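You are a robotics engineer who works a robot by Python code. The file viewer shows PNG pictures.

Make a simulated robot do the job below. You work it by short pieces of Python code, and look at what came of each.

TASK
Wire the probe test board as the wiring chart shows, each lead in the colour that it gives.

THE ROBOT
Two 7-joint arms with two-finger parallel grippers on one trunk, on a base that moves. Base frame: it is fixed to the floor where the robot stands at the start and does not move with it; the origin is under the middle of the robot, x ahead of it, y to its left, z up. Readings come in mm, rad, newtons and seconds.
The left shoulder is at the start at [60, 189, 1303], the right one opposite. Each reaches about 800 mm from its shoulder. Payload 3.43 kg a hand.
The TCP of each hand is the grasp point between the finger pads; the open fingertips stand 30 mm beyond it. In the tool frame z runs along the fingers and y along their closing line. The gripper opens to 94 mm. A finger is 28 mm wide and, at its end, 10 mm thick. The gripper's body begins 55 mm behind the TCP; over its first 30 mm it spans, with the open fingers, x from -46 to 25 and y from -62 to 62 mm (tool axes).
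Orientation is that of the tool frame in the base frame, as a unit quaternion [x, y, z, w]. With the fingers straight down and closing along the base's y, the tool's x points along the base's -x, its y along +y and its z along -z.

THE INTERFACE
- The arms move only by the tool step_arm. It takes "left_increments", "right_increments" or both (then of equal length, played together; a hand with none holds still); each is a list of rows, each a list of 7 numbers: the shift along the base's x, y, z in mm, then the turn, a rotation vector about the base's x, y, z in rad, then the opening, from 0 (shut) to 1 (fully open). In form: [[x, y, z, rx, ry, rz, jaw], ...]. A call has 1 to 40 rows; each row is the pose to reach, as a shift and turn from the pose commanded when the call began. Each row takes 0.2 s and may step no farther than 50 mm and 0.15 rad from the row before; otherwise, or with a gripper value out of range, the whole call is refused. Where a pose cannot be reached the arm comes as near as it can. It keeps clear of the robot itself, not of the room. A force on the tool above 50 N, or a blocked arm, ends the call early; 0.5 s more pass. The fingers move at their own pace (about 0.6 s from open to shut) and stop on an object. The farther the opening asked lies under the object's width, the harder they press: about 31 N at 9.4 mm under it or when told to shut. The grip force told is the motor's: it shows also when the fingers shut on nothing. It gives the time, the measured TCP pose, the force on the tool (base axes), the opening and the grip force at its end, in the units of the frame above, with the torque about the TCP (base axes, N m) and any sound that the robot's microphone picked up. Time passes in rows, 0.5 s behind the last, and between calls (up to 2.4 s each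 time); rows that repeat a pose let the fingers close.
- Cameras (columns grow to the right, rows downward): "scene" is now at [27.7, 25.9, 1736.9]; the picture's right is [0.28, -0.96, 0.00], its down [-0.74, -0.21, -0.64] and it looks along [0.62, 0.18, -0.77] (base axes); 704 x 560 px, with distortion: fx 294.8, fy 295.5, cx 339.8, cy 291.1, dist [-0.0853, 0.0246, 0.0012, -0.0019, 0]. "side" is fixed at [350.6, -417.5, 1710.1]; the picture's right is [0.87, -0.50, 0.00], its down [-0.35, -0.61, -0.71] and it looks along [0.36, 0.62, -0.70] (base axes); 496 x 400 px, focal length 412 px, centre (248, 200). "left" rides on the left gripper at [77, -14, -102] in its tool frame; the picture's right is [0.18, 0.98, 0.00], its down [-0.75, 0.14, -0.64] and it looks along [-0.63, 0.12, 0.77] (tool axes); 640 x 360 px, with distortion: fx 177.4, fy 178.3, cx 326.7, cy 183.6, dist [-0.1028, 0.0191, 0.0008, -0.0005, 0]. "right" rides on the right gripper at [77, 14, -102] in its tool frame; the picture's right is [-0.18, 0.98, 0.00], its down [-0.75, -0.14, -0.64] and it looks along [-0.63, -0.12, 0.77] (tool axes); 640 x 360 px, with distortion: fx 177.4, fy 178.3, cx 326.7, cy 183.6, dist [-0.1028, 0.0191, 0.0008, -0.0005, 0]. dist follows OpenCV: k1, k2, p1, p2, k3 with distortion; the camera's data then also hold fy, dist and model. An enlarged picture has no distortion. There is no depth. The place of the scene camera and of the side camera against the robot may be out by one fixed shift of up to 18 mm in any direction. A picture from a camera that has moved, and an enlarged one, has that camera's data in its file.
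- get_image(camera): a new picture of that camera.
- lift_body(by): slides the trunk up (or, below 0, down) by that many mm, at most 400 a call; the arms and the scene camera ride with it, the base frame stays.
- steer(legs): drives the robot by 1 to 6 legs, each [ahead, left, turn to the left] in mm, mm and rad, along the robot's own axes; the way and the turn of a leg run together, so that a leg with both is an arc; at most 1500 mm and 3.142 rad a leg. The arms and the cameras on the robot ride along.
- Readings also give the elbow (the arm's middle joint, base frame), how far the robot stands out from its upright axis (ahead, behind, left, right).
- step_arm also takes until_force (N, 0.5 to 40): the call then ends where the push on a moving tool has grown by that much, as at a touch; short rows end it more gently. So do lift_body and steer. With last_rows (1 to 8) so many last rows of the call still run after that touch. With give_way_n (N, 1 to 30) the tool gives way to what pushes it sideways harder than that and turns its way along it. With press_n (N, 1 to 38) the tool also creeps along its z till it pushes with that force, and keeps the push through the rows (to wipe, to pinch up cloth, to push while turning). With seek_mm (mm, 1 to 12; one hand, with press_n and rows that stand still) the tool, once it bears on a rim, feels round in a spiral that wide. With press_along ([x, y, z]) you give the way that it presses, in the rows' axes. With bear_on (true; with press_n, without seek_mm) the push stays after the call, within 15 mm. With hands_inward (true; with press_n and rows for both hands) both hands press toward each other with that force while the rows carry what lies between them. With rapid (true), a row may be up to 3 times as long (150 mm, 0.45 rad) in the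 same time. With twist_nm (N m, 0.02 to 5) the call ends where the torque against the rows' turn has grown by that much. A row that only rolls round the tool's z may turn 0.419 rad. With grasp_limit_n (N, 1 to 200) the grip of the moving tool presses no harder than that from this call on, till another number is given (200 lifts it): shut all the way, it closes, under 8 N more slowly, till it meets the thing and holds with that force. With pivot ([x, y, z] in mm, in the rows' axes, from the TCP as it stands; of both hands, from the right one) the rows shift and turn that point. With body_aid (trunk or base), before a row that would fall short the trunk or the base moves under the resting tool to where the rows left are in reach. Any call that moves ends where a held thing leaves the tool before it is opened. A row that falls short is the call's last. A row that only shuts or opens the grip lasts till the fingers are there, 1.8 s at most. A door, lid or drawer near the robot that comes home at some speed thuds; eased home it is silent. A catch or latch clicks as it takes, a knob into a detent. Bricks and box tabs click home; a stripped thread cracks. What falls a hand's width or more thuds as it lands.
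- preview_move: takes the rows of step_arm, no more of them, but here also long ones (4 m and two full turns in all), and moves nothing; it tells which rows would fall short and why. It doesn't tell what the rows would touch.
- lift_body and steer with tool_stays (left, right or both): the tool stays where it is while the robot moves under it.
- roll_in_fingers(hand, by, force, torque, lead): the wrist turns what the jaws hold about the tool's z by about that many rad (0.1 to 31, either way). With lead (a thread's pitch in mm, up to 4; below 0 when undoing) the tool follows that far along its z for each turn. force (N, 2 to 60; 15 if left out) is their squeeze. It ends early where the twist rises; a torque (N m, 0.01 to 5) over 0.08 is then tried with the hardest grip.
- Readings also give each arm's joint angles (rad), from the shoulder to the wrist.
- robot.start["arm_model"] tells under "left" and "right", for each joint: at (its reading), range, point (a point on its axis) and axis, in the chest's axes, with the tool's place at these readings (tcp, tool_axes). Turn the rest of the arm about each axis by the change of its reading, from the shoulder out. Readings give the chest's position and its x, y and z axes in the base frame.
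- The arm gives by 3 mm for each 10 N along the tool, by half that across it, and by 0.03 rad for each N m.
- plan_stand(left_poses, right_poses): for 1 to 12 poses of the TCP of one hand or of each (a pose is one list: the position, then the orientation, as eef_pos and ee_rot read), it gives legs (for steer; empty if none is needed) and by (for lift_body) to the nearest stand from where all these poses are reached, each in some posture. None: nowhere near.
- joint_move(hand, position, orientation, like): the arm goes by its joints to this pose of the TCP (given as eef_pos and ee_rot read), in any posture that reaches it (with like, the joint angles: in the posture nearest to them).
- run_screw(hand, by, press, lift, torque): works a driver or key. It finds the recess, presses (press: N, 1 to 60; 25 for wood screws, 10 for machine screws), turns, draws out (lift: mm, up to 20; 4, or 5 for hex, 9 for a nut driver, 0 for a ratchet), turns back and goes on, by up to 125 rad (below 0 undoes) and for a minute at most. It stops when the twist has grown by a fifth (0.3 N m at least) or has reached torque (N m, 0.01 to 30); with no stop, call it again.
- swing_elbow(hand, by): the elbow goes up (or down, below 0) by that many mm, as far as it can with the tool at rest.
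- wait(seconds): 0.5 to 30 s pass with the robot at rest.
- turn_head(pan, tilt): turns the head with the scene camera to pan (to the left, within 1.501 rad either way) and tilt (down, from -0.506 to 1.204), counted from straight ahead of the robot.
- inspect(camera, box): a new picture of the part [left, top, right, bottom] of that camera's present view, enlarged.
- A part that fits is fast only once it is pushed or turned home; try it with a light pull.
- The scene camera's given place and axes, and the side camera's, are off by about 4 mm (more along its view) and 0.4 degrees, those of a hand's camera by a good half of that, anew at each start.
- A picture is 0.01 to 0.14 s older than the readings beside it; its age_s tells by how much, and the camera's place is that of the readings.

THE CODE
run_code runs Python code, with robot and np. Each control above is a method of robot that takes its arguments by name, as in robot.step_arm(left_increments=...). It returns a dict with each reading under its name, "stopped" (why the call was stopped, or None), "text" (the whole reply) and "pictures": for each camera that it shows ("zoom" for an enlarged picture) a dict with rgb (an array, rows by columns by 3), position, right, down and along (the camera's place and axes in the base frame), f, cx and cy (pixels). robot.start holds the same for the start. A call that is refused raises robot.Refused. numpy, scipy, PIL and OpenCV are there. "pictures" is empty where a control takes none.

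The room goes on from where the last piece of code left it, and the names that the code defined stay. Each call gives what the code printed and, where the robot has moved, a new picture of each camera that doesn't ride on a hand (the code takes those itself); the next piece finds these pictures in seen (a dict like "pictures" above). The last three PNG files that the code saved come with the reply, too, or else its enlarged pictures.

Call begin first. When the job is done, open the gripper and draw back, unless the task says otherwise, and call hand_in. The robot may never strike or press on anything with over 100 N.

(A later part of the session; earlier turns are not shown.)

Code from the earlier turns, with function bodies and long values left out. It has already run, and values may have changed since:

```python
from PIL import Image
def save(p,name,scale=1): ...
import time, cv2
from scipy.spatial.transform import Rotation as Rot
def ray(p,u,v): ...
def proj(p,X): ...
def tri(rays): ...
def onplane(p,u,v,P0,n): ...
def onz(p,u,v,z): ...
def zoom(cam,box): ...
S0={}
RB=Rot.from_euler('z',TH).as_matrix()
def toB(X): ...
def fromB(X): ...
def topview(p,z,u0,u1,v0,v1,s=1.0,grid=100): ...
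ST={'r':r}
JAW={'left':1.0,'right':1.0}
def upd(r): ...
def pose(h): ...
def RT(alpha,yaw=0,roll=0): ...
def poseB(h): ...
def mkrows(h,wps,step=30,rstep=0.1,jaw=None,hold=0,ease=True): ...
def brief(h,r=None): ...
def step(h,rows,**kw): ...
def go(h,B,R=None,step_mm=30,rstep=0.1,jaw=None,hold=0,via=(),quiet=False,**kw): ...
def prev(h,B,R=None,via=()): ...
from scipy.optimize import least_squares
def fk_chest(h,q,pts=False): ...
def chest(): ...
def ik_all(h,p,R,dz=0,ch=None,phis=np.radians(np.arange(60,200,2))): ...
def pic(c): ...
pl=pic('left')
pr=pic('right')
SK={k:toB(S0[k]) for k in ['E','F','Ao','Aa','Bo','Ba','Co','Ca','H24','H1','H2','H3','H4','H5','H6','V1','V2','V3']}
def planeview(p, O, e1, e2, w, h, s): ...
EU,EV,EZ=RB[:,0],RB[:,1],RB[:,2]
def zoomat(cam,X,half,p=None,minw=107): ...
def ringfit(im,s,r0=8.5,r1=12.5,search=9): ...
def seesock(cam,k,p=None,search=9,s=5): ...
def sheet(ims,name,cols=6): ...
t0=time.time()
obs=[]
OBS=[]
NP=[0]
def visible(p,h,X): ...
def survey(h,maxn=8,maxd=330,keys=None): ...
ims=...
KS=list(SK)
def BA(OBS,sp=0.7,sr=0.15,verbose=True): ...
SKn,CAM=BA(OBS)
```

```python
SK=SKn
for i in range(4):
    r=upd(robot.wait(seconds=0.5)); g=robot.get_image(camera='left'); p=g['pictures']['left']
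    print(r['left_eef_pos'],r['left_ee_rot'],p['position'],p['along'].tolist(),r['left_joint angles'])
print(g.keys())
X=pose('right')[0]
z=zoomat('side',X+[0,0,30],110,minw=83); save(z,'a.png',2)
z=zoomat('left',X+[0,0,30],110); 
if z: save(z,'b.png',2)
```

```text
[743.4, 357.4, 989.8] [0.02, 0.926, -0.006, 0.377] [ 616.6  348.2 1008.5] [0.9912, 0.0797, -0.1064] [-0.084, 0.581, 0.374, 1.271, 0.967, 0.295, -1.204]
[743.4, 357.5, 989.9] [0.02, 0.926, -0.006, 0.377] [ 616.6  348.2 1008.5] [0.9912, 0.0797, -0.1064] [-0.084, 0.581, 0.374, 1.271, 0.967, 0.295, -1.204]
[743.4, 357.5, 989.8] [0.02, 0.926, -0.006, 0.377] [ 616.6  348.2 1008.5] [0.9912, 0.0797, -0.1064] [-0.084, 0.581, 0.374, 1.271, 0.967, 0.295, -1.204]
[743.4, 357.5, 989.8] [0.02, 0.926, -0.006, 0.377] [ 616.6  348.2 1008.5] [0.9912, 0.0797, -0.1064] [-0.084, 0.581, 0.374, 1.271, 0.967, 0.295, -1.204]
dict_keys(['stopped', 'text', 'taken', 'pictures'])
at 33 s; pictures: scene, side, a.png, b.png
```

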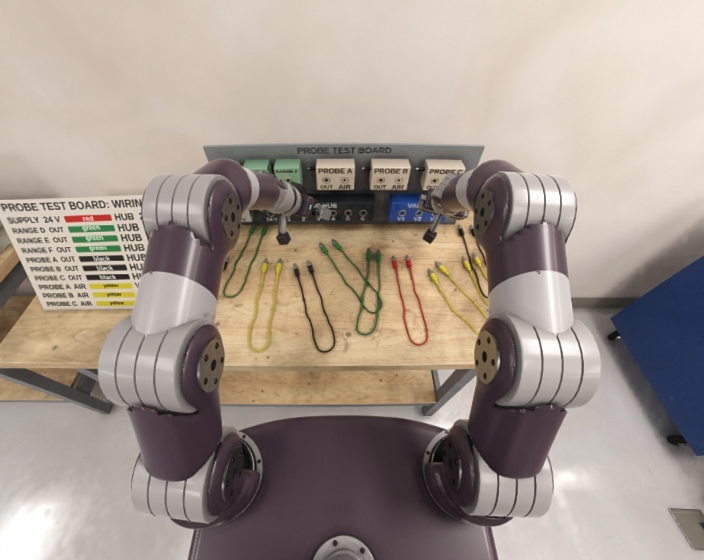

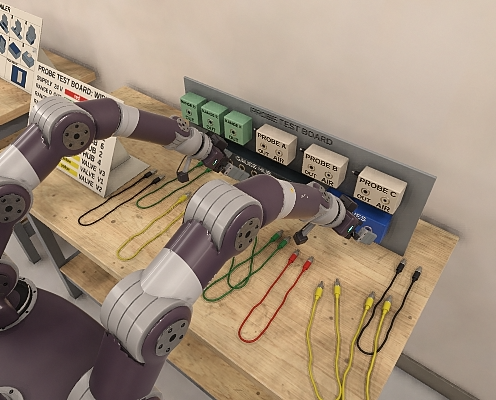

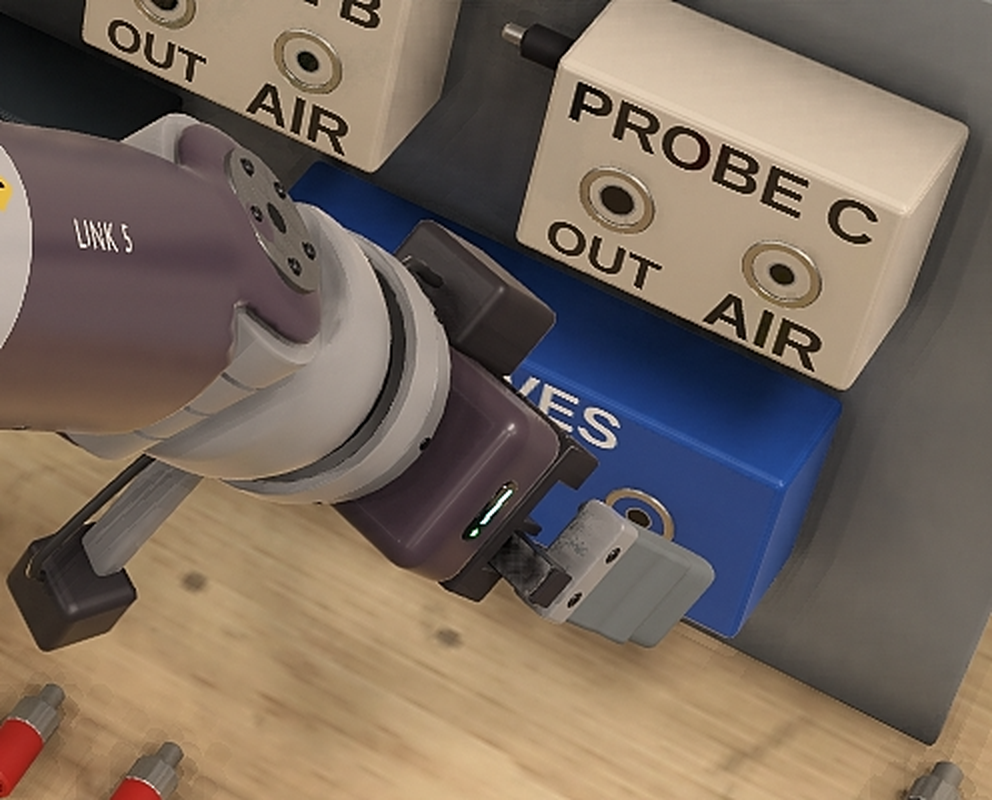

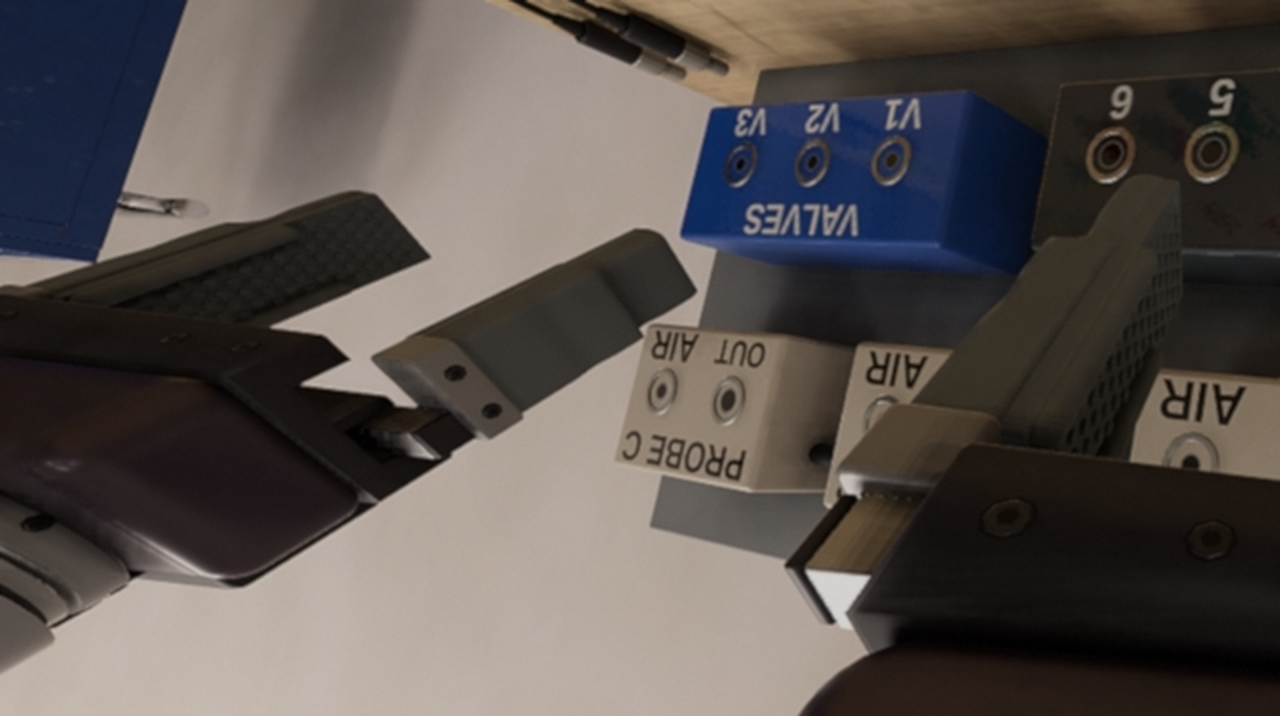

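```python
_=BA(OBS,0.02,0.005)
_=BA(OBS,1.0,0.005)
```

```text
rms 0.6176888142571717
E [   3.75  268.   1022.68] 0.38
F [   3.59  183.06 1022.68] 0.38
Ao [   3.41   79.21 1022.68] 0.37
Aa [   3.31   26.61 1022.68] 1.5
Bo [   3.14  -71.33 1022.68] 0.35
Ba [   3.04 -122.16 1022.68] 0.37
Co [   2.86 -223.42 1022.68] 0.37
Ca [   2.77 -274.64 1022.68] 1.5
H24 [  3.72 252.62 907.43] 0.35
H1 [  3.62 199.62 907.43] 0.35
H2 [  3.54 153.8  907.43] 0.35
H3 [  3.46 107.69 907.43] 0.35
H4 [  3.37  61.85 907.43] 0.38
H5 [  3.29  17.13 907.43] 0.39
H6 [  3.21 -29.28 907.43] 0.36
V1 [   2.99 -150.29  907.43] 0.34
V2 [   2.9  -202.85  907.43] 0.35
V3 [   2.81 -255.33  907.43] 0.36
D [   3.9   354.4  1022.68] 1.5
S [  3.9  352.62 907.43] 0.36
[0.54 0.52 0.25 0.27]
[[-2.56  0.52 -3.32  0.09  0.42  0.19]
 [ 3.7   0.32 -4.72 -0.08 -0.51  0.22]] [[0.54 0.44 0.4  0.06 0.06 0.04]
 [0.58 0.44 0.39 0.06 0.06 0.04]]
[[ 0.01 -0.03 -0.01 -0.    0.   -0.01]
 [ 0.    0.01  0.02  0.   -0.    0.  ]
 [ 0.    0.02  0.01  0.   -0.    0.  ]
 [-0.02 -0.01 -0.03 -0.    0.    0.  ]
 [-0.   -0.01 -0.    0.    0.   -0.  ]
 [-0.    0.   -0.02 -0.    0.    0.  ]
 [-0.    0.02  0.01  0.   -0.    0.  ]
 [ 0.   -0.02 -0.   -0.   -0.   -0.  ]
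 [-0.01 -0.   -0.   -0.    0.    0.  ]
 [ 0.02  0.    0.03  0.   -0.   -0.  ]]
rms 0.14906583696109021
E [   6.27  267.38 1020.  ] 0.55
F [   5.99  182.16 1020.  ] 0.47
Ao [   5.65   77.25 1020.  ] 0.49
Aa [   5.48   26.61 1020.  ] 1.5
Bo [   5.15  -73.27 1020.  ] 0.45
Ba [   4.98 -123.42 1020.  ] 0.48
Co [   4.65 -224.01 1020.  ] 0.59
Ca [   4.49 -274.64 1020.  ] 1.5
H24 [  6.22 252.39 904.55] 0.52
H1 [  6.05 199.12 904.55] 0.47
H2 [  5.9  153.   904.55] 0.43
H3 [  5.74 106.86 904.55] 0.41
H4 [  5.59  60.77 904.55] 0.42
H5 [  5.44  15.2  904.55] 0.47
H6 [  5.29 -30.99 904.55] 0.44
V1 [   4.89 -151.43  904.55] 0.48
V2 [   4.72 -203.62  904.55] 0.55
V3 [   4.55 -255.83  904.55] 0.66
D [   6.56  354.4  1020.  ] 1.5
S [  6.56 352.74 904.55] 0.71
[1.08 1.14 1.04 0.57]
[[-0.74 -0.11 -0.42  0.04  0.14  0.24]
 [ 1.81 -0.58 -1.   -0.13 -0.09  0.27]] [[1.07 0.74 1.03 0.09 0.12 0.08]
 [1.09 0.74 1.04 0.1  0.13 0.08]]
[[ 0.24 -0.86 -0.77  0.    0.   -0.  ]
 [-0.61 -0.11  0.98  0.    0.   -0.  ]
 [-0.06  0.6   0.38  0.   -0.   -0.  ]
 [-0.49 -0.41 -1.37 -0.   -0.    0.  ]
 [ 0.35  0.08 -0.25  0.    0.   -0.  ]
 [-0.08  0.1  -1.07  0.    0.   -0.  ]
 [ 0.28  0.2   0.77 -0.   -0.    0.  ]
 [ 0.68 -0.93  0.63 -0.   -0.   -0.  ]
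 [-0.45  0.26  0.18  0.    0.   -0.  ]
 [ 0.24  0.8   0.52 -0.   -0.    0.  ]]
at 33 s; pictures: none, as the robot has not moved
```

```python
go('left',[-170,300,1060],RT(35)); go('right',[-200,-70,960],RT(20),hold=2)
ZT=820.
p=pic('right'); save(p,'r.png',2)
z=zoomat('right',fromB([-270,-40,824]),70,p); Image.fromarray(z['rgb']).rotate(180).resize((1280,720),Image.LANCZOS).save('a.png')
z=zoomat('right',fromB([-120,-110,828]),70,p); topview(z,828,-190,-60,-200,-20,7,10).save('b.png')
```

```text
l B[-169.91  301.87 1060.9 ] ang[35.2  -0.11 -0.22] F[ 0.72 -0.08  0.2 ] w94.0 g0.0 | left joints allow a turn about the tool's z of: [2.618, -3.316]
r B[-199.84  -68.66  961.6 ] ang[20.37 -0.22 -0.27] F[ 0.06  0.41 -0.3 ] w93.9 g0.1 | right joints allow a turn about the tool's z of: [2.618, -3.316]
Traceback (most recent call last):
  File "code17", line 5, in <module>
    z=zoomat('right',fromB([-270,-40,824]),70,p); Image.fromarray(z['rgb']).rotate(180).resize((1280,720),Image.LANCZOS).save('a.png')
                                                                  ~^^^^^^^
TypeError: 'NoneType' object is not subscriptable
at 37 s; pictures: scene, side, r.png
```

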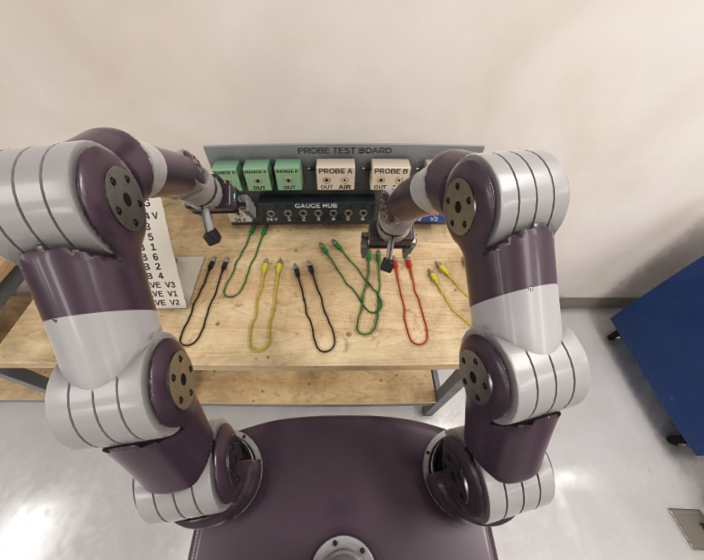

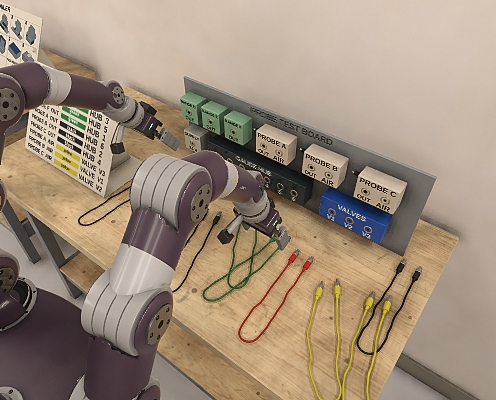

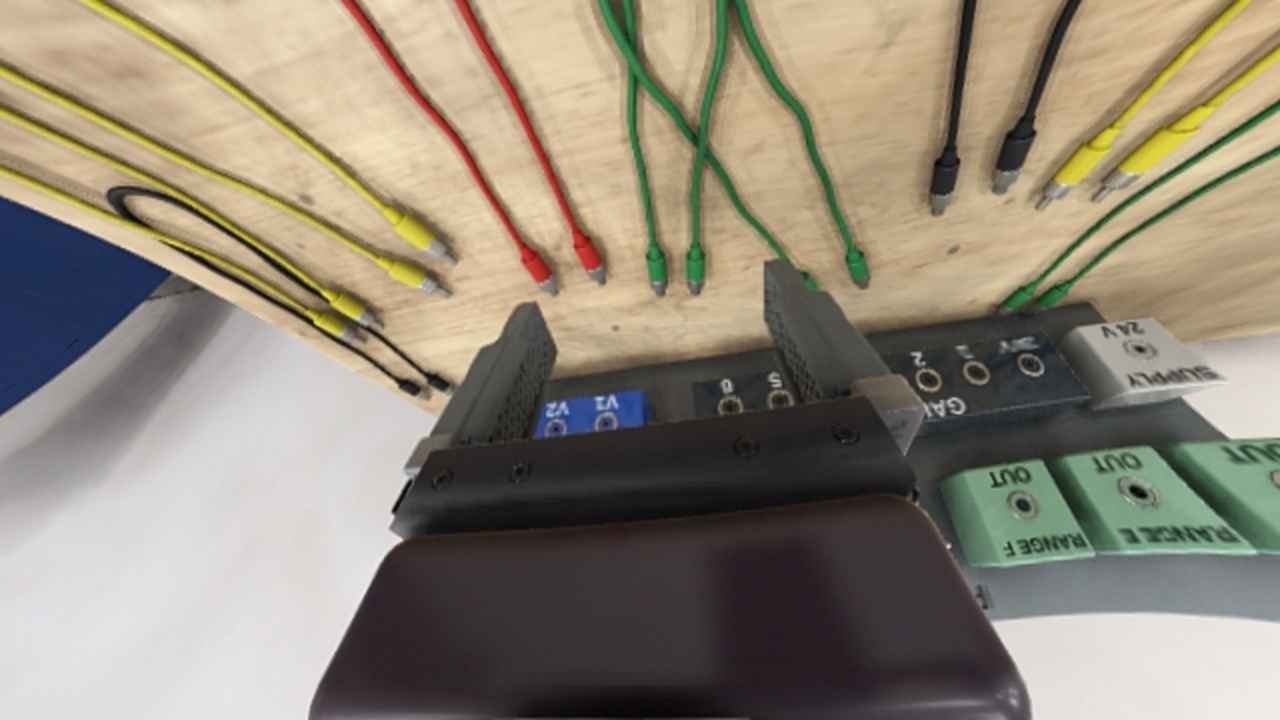

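```python
go('right',[-170,-110,900],RT(0),hold=2)
p=pic('right'); save(p,'r.png',2)
z=zoomat('right',fromB([-220,-50,824]),50,p); Image.fromarray(z['rgb']).rotate(180).resize((1280,720),Image.LANCZOS).save('a.png')
z=zoomat('right',fromB([-135,-120,828]),50,p); topview(z,828,-190,-70,-200,-20,7,10).save('b.png')
```

```text
r B[-170.75 -109.97  899.5 ] ang[-0.31  0.19  0.18] F[ 0.58  0.09 -0.1 ] w93.9 g0.0 | right joints allow a turn about the tool's z of: [2.793, -2.967]
at 39 s; pictures: scene, side, r.png, a.png, b.png
```

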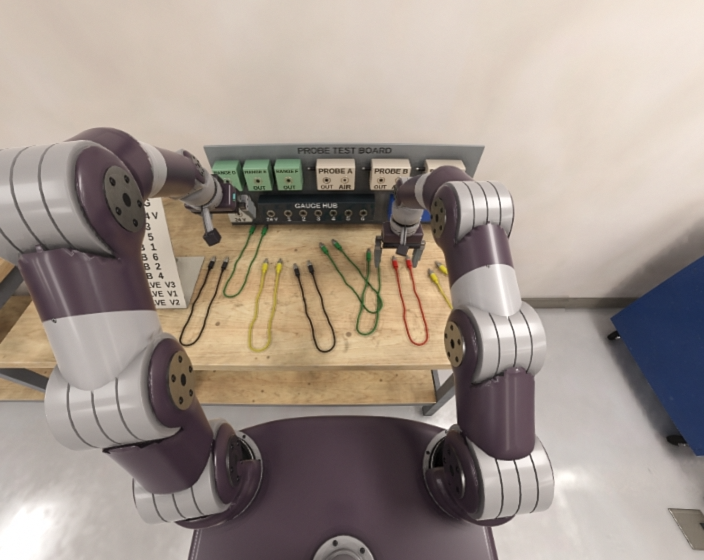

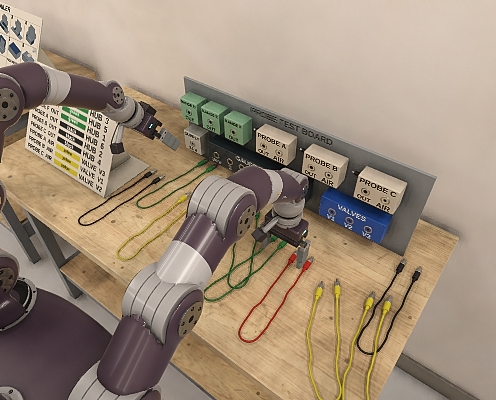

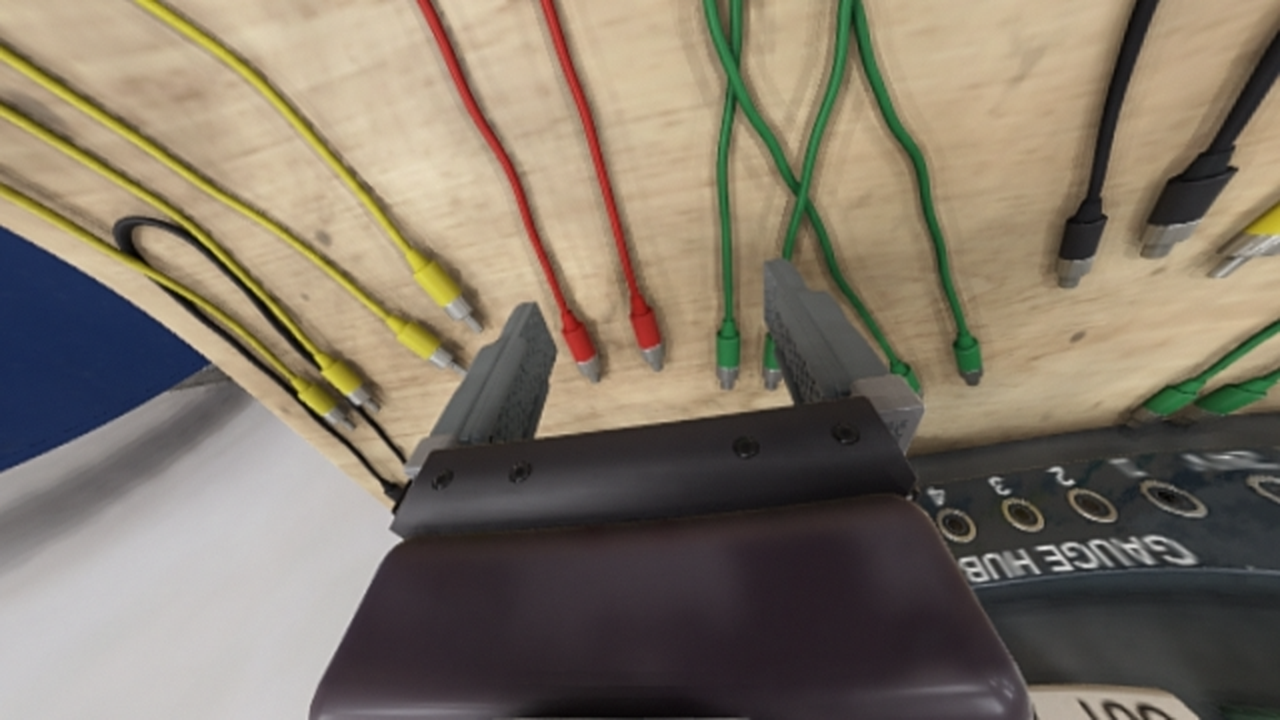

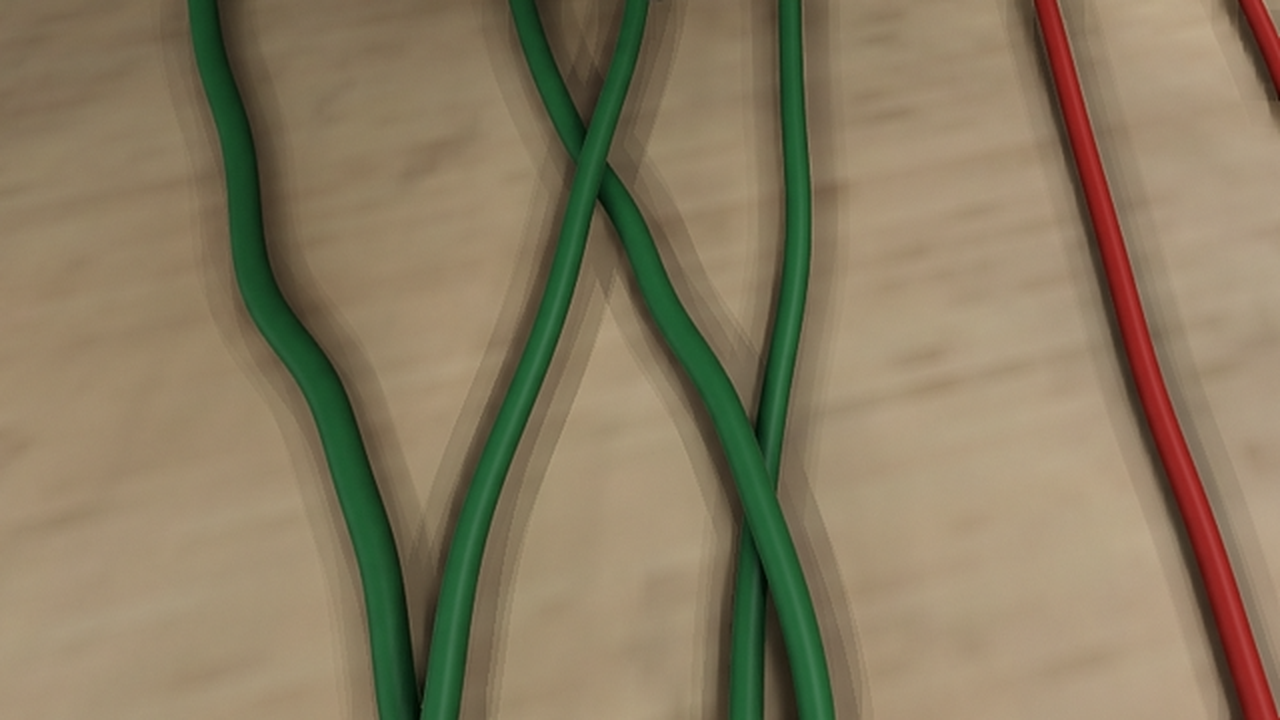

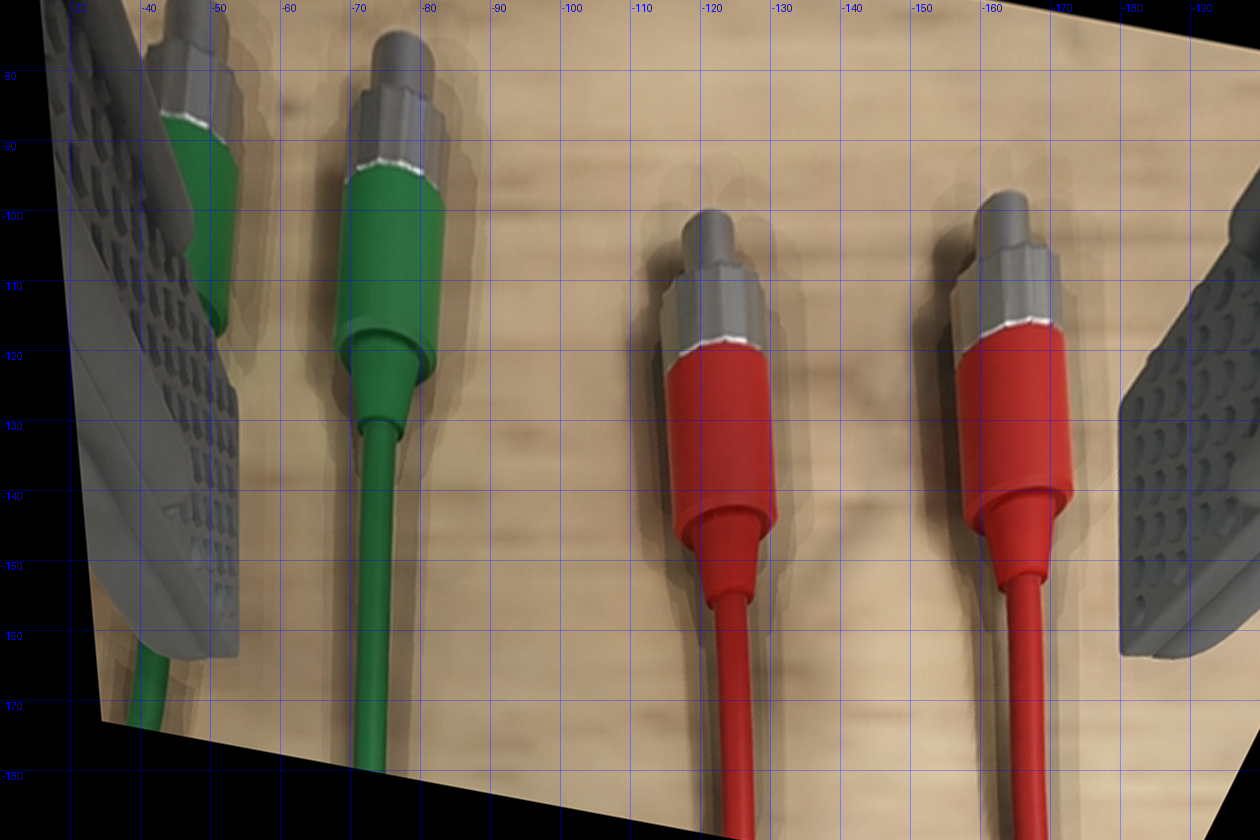

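```python
go('right',[-90,-200,880],RT(45),jaw=0.28,hold=1)
go('right',[-90,-200,862],RT(45),hold=1)
p0,_=pose('right')
rows=[[0,0,-1.0*i,0,0,0,JAW['right']] for i in range(1,20)]
r=step('right',rows,until_force=2); brief('right'); print(r['right_joint angles'], toB(pic('right')['position']))
r=upd(robot.wait(seconds=1)); brief('right'); print(r['right_mean force'])
z=zoomat('side',pose('right')[0],100,minw=83); save(z,'a.png',2)
```

```text
r B[ -89.3 -197.8  878.8] ang[44.96 -0.09 -0.05] F[-0.08 -0.18  1.5 ] w25.9 g0.1 | right joints allow a turn about the tool's z of: [5.76, -2.618]
r B[ -90.5  -203.04  863.7 ] ang[45.1   0.09  0.09] F[-0.39  0.38  0.3 ] w25.9 g0.1 | right joints allow a turn about the tool's z of: [5.76, -2.618]
r B[ -89.48 -202.93  850.8 ] ang[45.08  0.05 -0.01] F[-0.01 -0.54  0.9 ] w26.0 g0.4 STOP:stopped in row 15 (right hand): the force on the tool changed by as much as was asked; the commanded pose now lies on the row's line, as far along as the tool got | right joints allow a turn about the tool's z of: [5.934, -2.618] / stopped in row 15 (right hand): the force on the tool changed by as much as was asked; the commanded pose now lies on the row's line, as far along as the tool got
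[0.12, 0.504, 1.29, 0.499, 0.932, 0.105, -1.012] [-216.33 -189.25  869.3 ]
r B[ -89.48 -202.93  850.8 ] ang[45.08  0.05 -0.01] F[ 0.15 -0.17 -0.5 ] w26.0 g0.0
[-0.07, -0.26, 0.53]
at 46 s; pictures: scene, side, a.png
```

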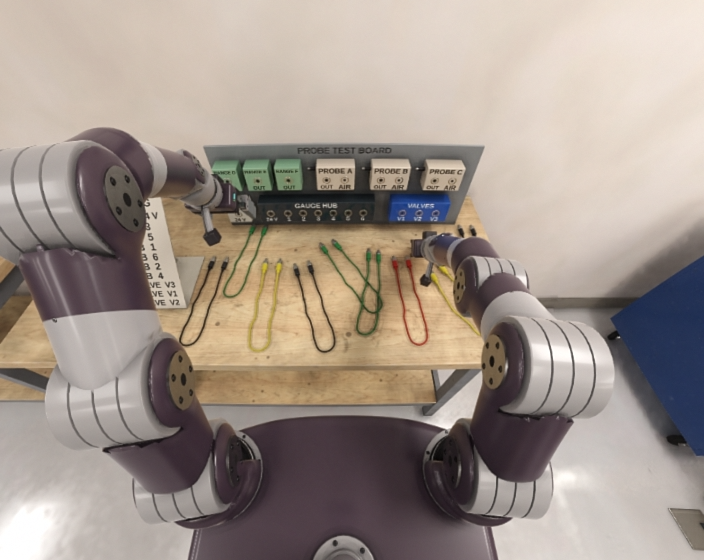

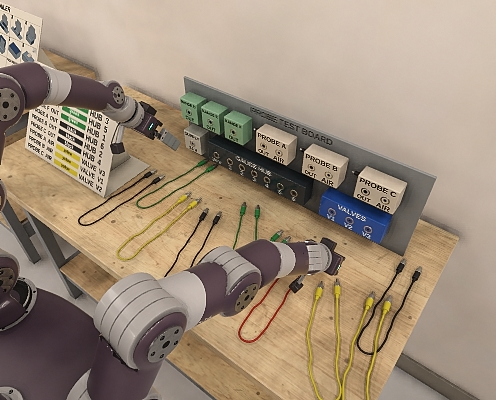

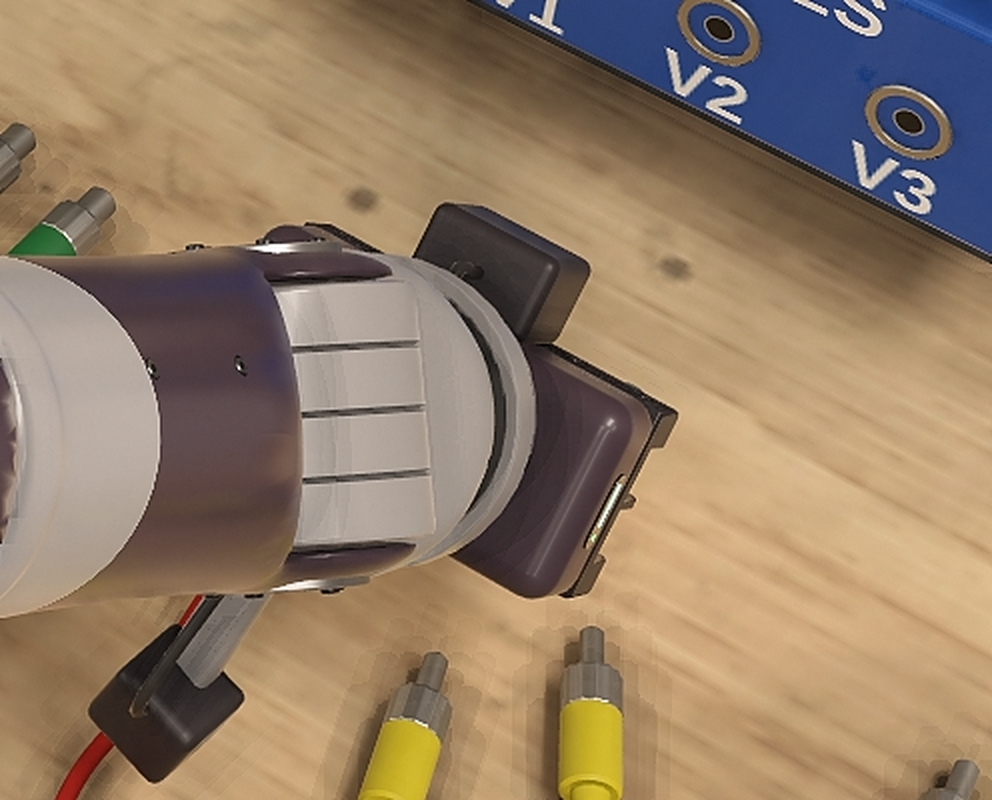

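```python
EST={h:pose(h) for h in ('left','right')}
CAMT={'left':np.array([76.6,-13.6,-101.8]),'right':np.array([76.6,13.6,-101.8])}
def meas(h):
    r=ST['r']; return np.array(r[h+'_eef_pos'],float), Rot.from_quat(r[h+'_ee_rot']).as_matrix()
def pose(h): return EST[h][0].copy(),EST[h][1].copy()
def resync(h=None):
    for k in ([h] if h else ['left','right']): EST[k]=meas(k)
def blend(h,w=0.3):
    p,R=EST[h]; pm,Rm=meas(h); rv=Rot.from_matrix(Rm@R.T).as_rotvec()
    if np.linalg.norm(pm-p)>5 or np.linalg.norm(rv)>0.03:
        print('  !',h,'off by',(pm-p)@RB,np.degrees(rv)@RB); EST[h]=(pm,Rm); return
    EST[h]=(p+w*(pm-p),Rot.from_rotvec(rv*w).as_matrix()@R)
def track(h,rows,r,w=0.3):
    p,R=EST[h]; JAW[h]=rows[-1][6]
    if r.get('stopped') : resync(h); return
    l=np.array(rows[-1]); EST[h]=(p+l[:3],Rot.from_rotvec(l[3:6]).as_matrix()@R); blend(h,w)
def step(h,rows,w=0.3,**kw):
    r=upd(robot.step_arm(**{h+'_increments':rows},**kw))
    if 'press_n' in kw: JAW[h]=rows[-1][6]; resync(h)
    else: track(h,rows,r,w)
    return r
def brief(h,r=None):
    r=r or ST['r']; p,a=poseB(h); F=r.get(h+'_mean force',r[h+'_ft_force'])
    s=f"{h[0]} B{p} m{toB(meas(h)[0])} ang{a} F{np.array(F)@RB} w{r[h+'_gripper_width']} g{r[h+'_gripper_force']} q5-7 {r[h+'_joint angles'][4:]}"
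    if r.get('stopped'): s+=' STOP:'+str(r['stopped'])
    known=('time_s','left_','right_','trunk travel','robot x','stands out','chest','head pan','left joints allow','right joints allow')
    ex=[l for l in r['text'].split('\n') if not l.startswith(known) and l!=r.get('stopped')]
    if ex: s+=' | '+' / '.join(ex)
    print(s)
# plug model: s along the axis from the body's rear end
def plugsegs(nr=4.5): return [(-11,0,3.2,5.0,'c'),(0,25,7.1,7.1,'c'),(25,36,7.2,7.2,'m'),(36,46,nr,nr,'m')]
NR={'black':4.5,'green':4.5,'red':3.8,'yellow':3.0}
def circ(P,d,r,n=20):
    a=np.cross(d,[0,0,1.]); a/=np.linalg.norm(a); b=np.cross(d,a); t=np.linspace(0,2*np.pi,n,endpoint=False)
    return P+r*(np.cos(t)[:,None]*a+np.sin(t)[:,None]*b)
def drawplug(p,P,d,col='black',scale=1,img=None):
    H,W=p['rgb'].shape[:2]; M=np.zeros((H,W,2),np.uint8)
    segs=plugsegs(NR[col]); o=np.asarray(p['position'])
    if (o-P)@d<18: segs=segs[::-1]
    for s0,s1,r0,r1,t in segs:
        pts=proj(p,np.vstack([circ(P+d*s0,d,r0),circ(P+d*s1,d,r1)]))
        hull=cv2.convexHull(np.round(np.clip(pts,-3000,3000)*16).astype(np.int32))
        if img is not None: cv2.polylines(img,[np.round((hull+8)*scale-8).astype(np.int32)],True,(0,255,255),1,cv2.LINE_AA,4)
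        else: cv2.fillConvexPoly(M,hull,(255,0) if t=='c' else (0,255),cv2.LINE_AA,4)
    return M
def colmap(rgb,col):
    f=cv2.GaussianBlur(rgb.astype(np.float32),(0,0),0.8); R_,G_,B_=f[...,0],f[...,1],f[...,2]; S=R_+G_+B_+15
    sg=lambda x:np.clip(x,-1,1)
    if col=='green': c=sg(((G_-R_)/S-0.06)/0.05)
    elif col=='red': c=sg(((R_-G_)/S-0.2)/0.08)
    elif col=='yellow': c=sg(((G_-B_)/S-0.2)/0.05)
    else:
        med=np.median(S); c=np.minimum(sg((0.42-S/med)/0.08),sg((0.1-np.abs(R_-B_)/S)/0.03)); c=np.minimum(c,sg((0.08-np.abs(R_-G_)/S)/0.03))
    m=np.minimum(sg((0.06-np.abs(R_-B_)/S)/0.025),-c); m=np.minimum(m,sg((0.06-np.abs(R_-G_)/S)/0.025))
    return c,m
from scipy.optimize import minimize
ZP=827.0
def dirB(yaw,pitch=0):
    y,p_=np.radians(yaw),np.radians(pitch); return RB@np.array([np.cos(y)*np.cos(p_),np.sin(y)*np.cos(p_),np.sin(p_)])
def fitplug(z,col,u,v,yaw,zz=ZP,rng=8,yr=15):
    # (u,v) is the middle of the coloured body
    c,m=colmap(z['rgb'],col)
    def f(x):
        d=dirB(x[2]); M=drawplug(z,fromB([x[0],x[1],zz])-12.5*d,d,col)
        return -(float((M[...,0]*c).sum())+0.7*float((M[...,1]*m).sum()))/255
    best=min((f([u+a,v+b,yaw+y]),u+a,v+b,yaw+y) for a in np.linspace(-rng,rng,3) for b in np.linspace(-rng,rng,5) for y in (-yr*.6,0,yr*.6))
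    x=np.array(best[1:])
    for k in (3,1):
        s=minimize(f,x,method='Nelder-Mead',options=dict(initial_simplex=np.vstack([x,x+np.diag([k,k,2*k])]),xatol=.05,fatol=2)); x=s.x
    d=dirB(x[2]); M=drawplug(z,fromB([x[0],x[1],zz])-12.5*d,d,col); q=-s.fun/((M[...,0].sum()+.7*M[...,1].sum())/255+1)
    im=z['rgb'].copy(); drawplug(z,fromB([x[0],x[1],zz])-12.5*d,d,col,img=im)
    return x,q,im
def findplug(cam,col,u,v,yaw,p=None,half=42,**kw):
    z=zoomat(cam,fromB([u,v,ZP]),half,p,minw=107 if cam in('left','right') else 118 if cam=='scene' else 83)
    x,q,im=fitplug(z,col,u,v,yaw,**kw); print(cam,col,x,round(q,2))
    if cam in('left','right'): im=im[::-1,::-1]
    return x,q,im
go('right',[-90,-200,900],RT(45)); go('right',[-230,-230,1020],RT(30),jaw=0.3)
go('left',[-175,160,905],RT(25,15),jaw=0.6,hold=2)
p=pic('left'); save(p,'l.png',2)
a=findplug('left','black',-168,167,15,p); b=findplug('left','black',-155,128,15,p)
sheet([a[2],b[2]],'s.png',2)
```

```text
r B[ -90.07 -200.01  900.15] m[ -90.22 -200.02  900.5 ] ang[45.06 -0.02  0.  ] F[-0.32 -0.52  0.4 ] w25.9 g0.1 q5-7 [0.859, 0.105, -0.934]
r B[-230.13 -229.53 1019.88] m[-230.43 -228.44 1019.6 ] ang[30.03 -0.    0.08] F[ 0.32 -0.02  0.2 ] w27.8 g0.0 q5-7 [0.323, 0.382, -0.496]
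l B[-175.03  160.14  905.18] m[-175.11  160.46  905.6 ] ang[25.05 15.01  0.03] F[ 0.35 -0.41 -0.1 ] w56.1 g0.0 q5-7 [-0.602, 0.347, 1.004]
left black [-166.03  166.3    16.94] 0.28
left black [-154.54  126.8    16.45] 0.35
at 51 s; pictures: scene, side, l.png, s.png
```

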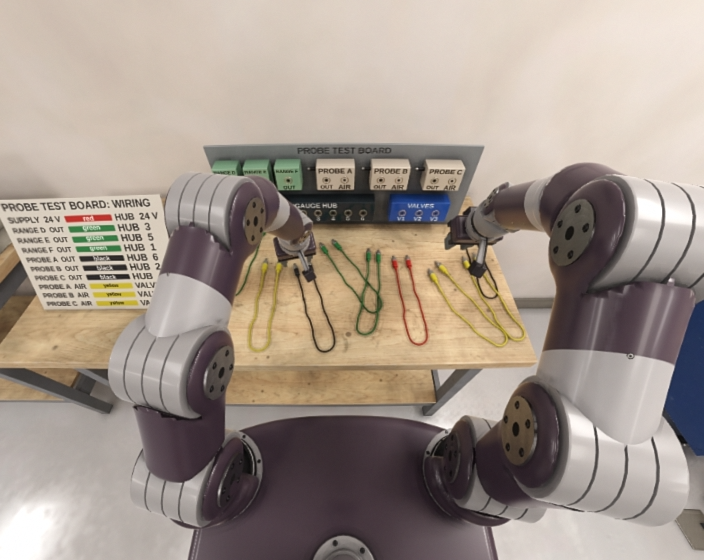

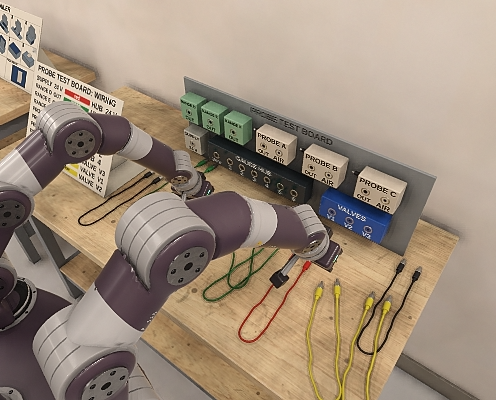

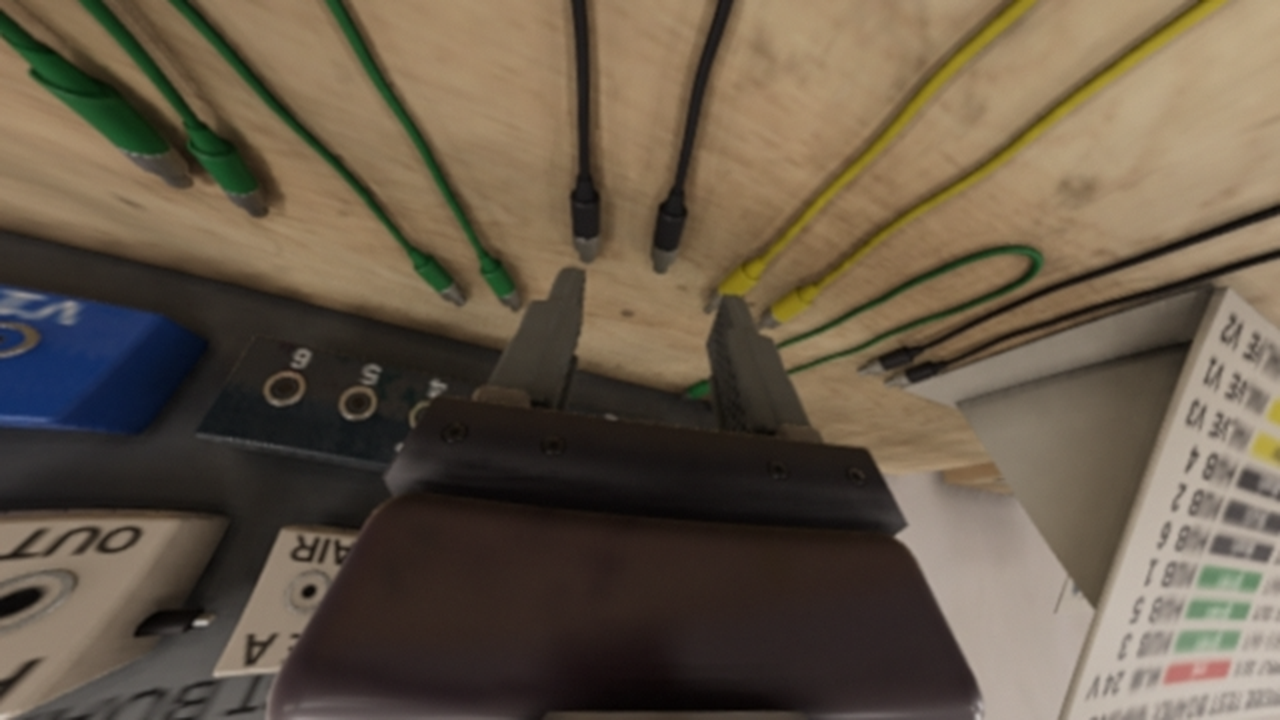

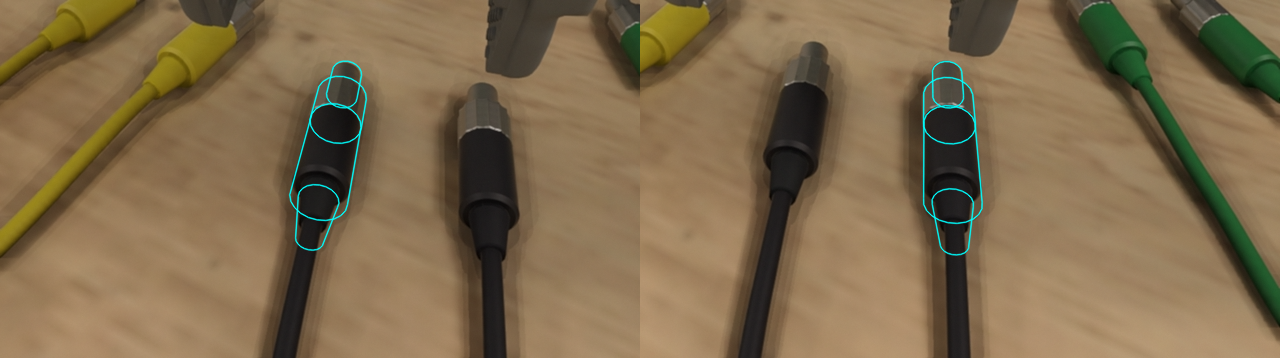

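```python
def plugview(z,u,v,yaw,zz=ZP,s=8,w=30,h=80):
    d=dirB(yaw); l=np.cross([0,0,1],d)
    im=planeview(z,fromB([u,v,zz]),-l,-d,w,h,s).copy()
    for t in range(-35,36,5):
        y=int(im.shape[0]/2-t*s); cv2.line(im,(0,y),(20 if t%10 else 40,y),(0,0,255),1)
        if t%10==0: cv2.putText(im,str(t),(2,y-2),0,.4,(0,0,255),1)
    for t in (-7,0,7):
        x=int(im.shape[1]/2+t*s); cv2.line(im,(x,0),(x,im.shape[0]),(0,255,255),1) if t==0 else [cv2.line(im,(x,y),(x,y+4),(0,255,255),1) for y in range(0,im.shape[0],20)]
    return im
go('left',[-110,200,900],RT(0,10),jaw=1,hold=2)
p=pic('left'); ims=[]
for col,u,v,yaw in [('black',-166,166.3,17),('black',-154.5,126.8,16.5),('yellow',-145,222,0),('yellow',-145,265,0)]:
    z=zoomat('left',fromB([u,v,ZP]),42,p); ims.append(plugview(z,u,v,yaw))
sheet(ims,'s.png')
```

```text
! left off by [-12.63  -6.21   0.4 ] [ 1.04 -5.19  0.85]
l B[-122.63  193.79  900.4 ] m[-122.63  193.79  900.4 ] ang[ 5.29 10.85  0.09] F[ 0.35 -0.47 -0.4 ] w94.1 g0.0 q5-7 [-0.028, 0.962, 0.274] | left hand out of reach, approached as far as the arm can: row 5 (row 5: joint 6 at its end (1 is at the shoulder); short by 17.0 mm and 0.087 rad)
at 52 s; pictures: scene, side, s.png
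```

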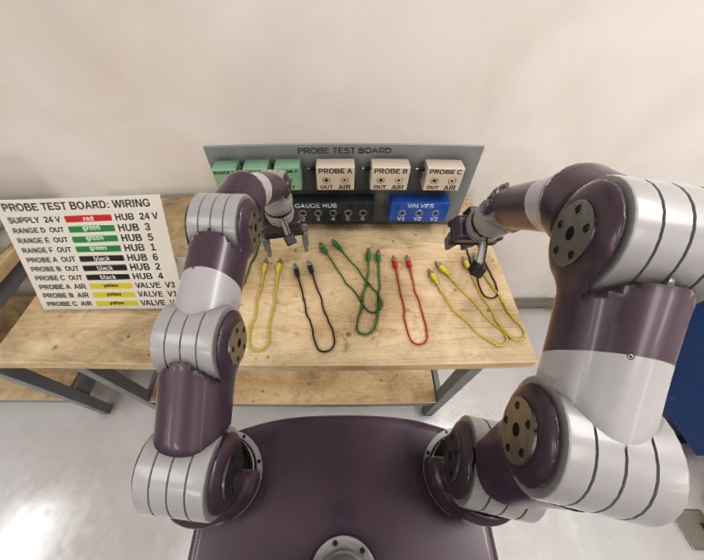

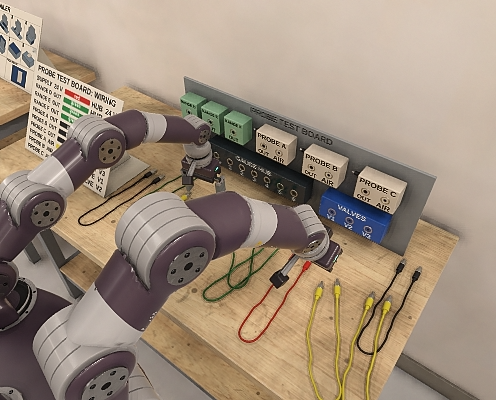

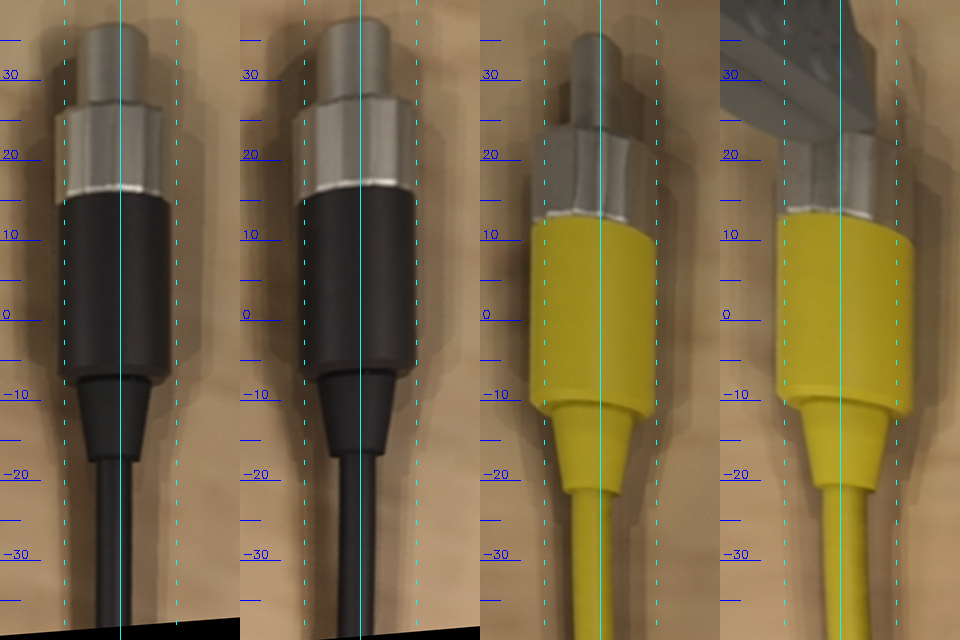

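```python
PD={'black':(6.75,4.4,10),'green':(7.0,4.4,10),'red':(7.1,3.8,10),'yellow':(7.7,3.0,12.5)}
ZT=819.8
def plugsegs(col):
    r,nr,nl=PD[col]; return [(-10,0,r*.42,r*.7,'c'),(0,23,r,r,'c'),(23,34,r,r,'m'),(34,34+nl,nr,nr,'m')]
def drawplug(p,P,d,col='black',scale=1,img=None):
    H,W=p['rgb'].shape[:2]; M=np.zeros((H,W,2),np.uint8)
    segs=plugsegs(col); o=np.asarray(p['position'])
    if (o-P)@d<23: segs=segs[::-1]
    for s0,s1,r0,r1,t in segs:
        pts=proj(p,np.vstack([circ(P+d*s0,d,r0),circ(P+d*s1,d,r1)]))
        hull=cv2.convexHull(np.round(np.clip(pts,-3000,3000)*16).astype(np.int32))
        if img is not None: cv2.polylines(img,[np.round((hull+8)*scale-8).astype(np.int32)],True,(0,255,255),1,cv2.LINE_AA,4)
        else: cv2.fillConvexPoly(M,hull,(255,0) if t=='c' else (0,255),cv2.LINE_AA,4)
    return M
def colmap(rgb,col):
    f=cv2.GaussianBlur(rgb.astype(np.float32),(0,0),0.8); R_,G_,B_=f[...,0],f[...,1],f[...,2]; S=R_+G_+B_+15
    sg=lambda x:np.clip(x,-1,1); med=np.median(S); wood=np.median((R_-B_)/S)
    if col=='green': c=sg(((G_-R_)/S-0.04)/0.05)
    elif col=='red': c=sg(((R_-G_)/S-0.2)/0.08)
    elif col=='yellow': c=sg(((G_-B_)/S-0.2)/0.05)
    else:
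        c=np.minimum(sg((0.5-S/med)/0.08),sg((0.09-np.abs(R_-B_)/S)/0.03)); c=np.minimum(c,sg((0.08-np.abs(R_-G_)/S)/0.03))
    m=np.minimum(sg((max(wood*.72,.04)-np.abs(R_-B_)/S)/0.02),-c); m=np.minimum(m,sg((0.07-np.abs(R_-G_)/S)/0.025))
    return c,m
def fitplug(z,col,u,v,yaw,zz=None,rng=8,yr=15):
    zz=zz or ZT+PD[col][0]
    c,m=colmap(z['rgb'],col)
    def f(x):
        d=dirB(x[2]); M=drawplug(z,fromB([x[0],x[1],zz])-11.5*d,d,col)
        return -(float((M[...,0]*c).sum())+0.7*float((M[...,1]*m).sum()))/255
    best=min((f([u+a,v+b,yaw+y]),u+a,v+b,yaw+y) for a in np.linspace(-rng,rng,5) for b in np.linspace(-rng,rng,5) for y in (-yr*.6,0,yr*.6))
    x=np.array(best[1:])
    for k in (3,1):
        s=minimize(f,x,method='Nelder-Mead',options=dict(initial_simplex=np.vstack([x,x+np.diag([k,k,2*k])]),xatol=.05,fatol=2)); x=s.x
    d=dirB(x[2]); M=drawplug(z,fromB([x[0],x[1],zz])-11.5*d,d,col); q=-s.fun/((M[...,0].sum()+.7*M[...,1].sum())/255+1)
    im=z['rgb'].copy(); drawplug(z,fromB([x[0],x[1],zz])-11.5*d,d,col,img=im)
    return x,q,im
def corner(al):
    a=np.radians(al); return 30*np.sin(a)-14*np.cos(a), 30*np.cos(a)+14*np.sin(a)
def grasppose(x,al=45,sg=9):
    cu,cz=corner(al); d=np.array([np.cos(np.radians(x[2])),np.sin(np.radians(x[2])),0])
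    off=6.2*(np.tan(np.radians(90-al))-np.tan(np.radians(al)))/2 if al>20 else 10
    B=np.array([x[0],x[1],ZT+cz])+d*(sg-11.5-cu-off); return B
x0=np.array([-162.3,168,17])
B=grasppose(x0); go('left',B+[-10,0,45],RT(45,17),jaw=0.3,hold=2)
a=findplug('left','black',*x0,rng=4); x0=a[0]
B=grasppose(x0); go('left',B+[0,0,12],RT(45,x0[2]),hold=2)
b=findplug('left','black',*x0,rng=2)
sheet([a[2],b[2]],'s.png',2)
```

```text
l B[-185.62  163.73  895.34] m[-185.89  163.2   894.  ] ang[45.   16.99  0.03] F[0.02 0.08 0.12] w27.7 g0.0 q5-7 [-1.669, 0.403, 2.112]
left black [-163.66  168.37   17.31] 0.56
l B[-176.84  163.99  862.73] m[-176.84  163.35  862.3 ] ang[44.92 17.33 -0.04] F[ 0.36 -0.01 -0.23] w27.7 g0.2 q5-7 [-1.721, 0.401, 2.173]
left black [-160.36  168.07   16.6 ] 0.22
at 56 s; pictures: scene, side, s.png
```

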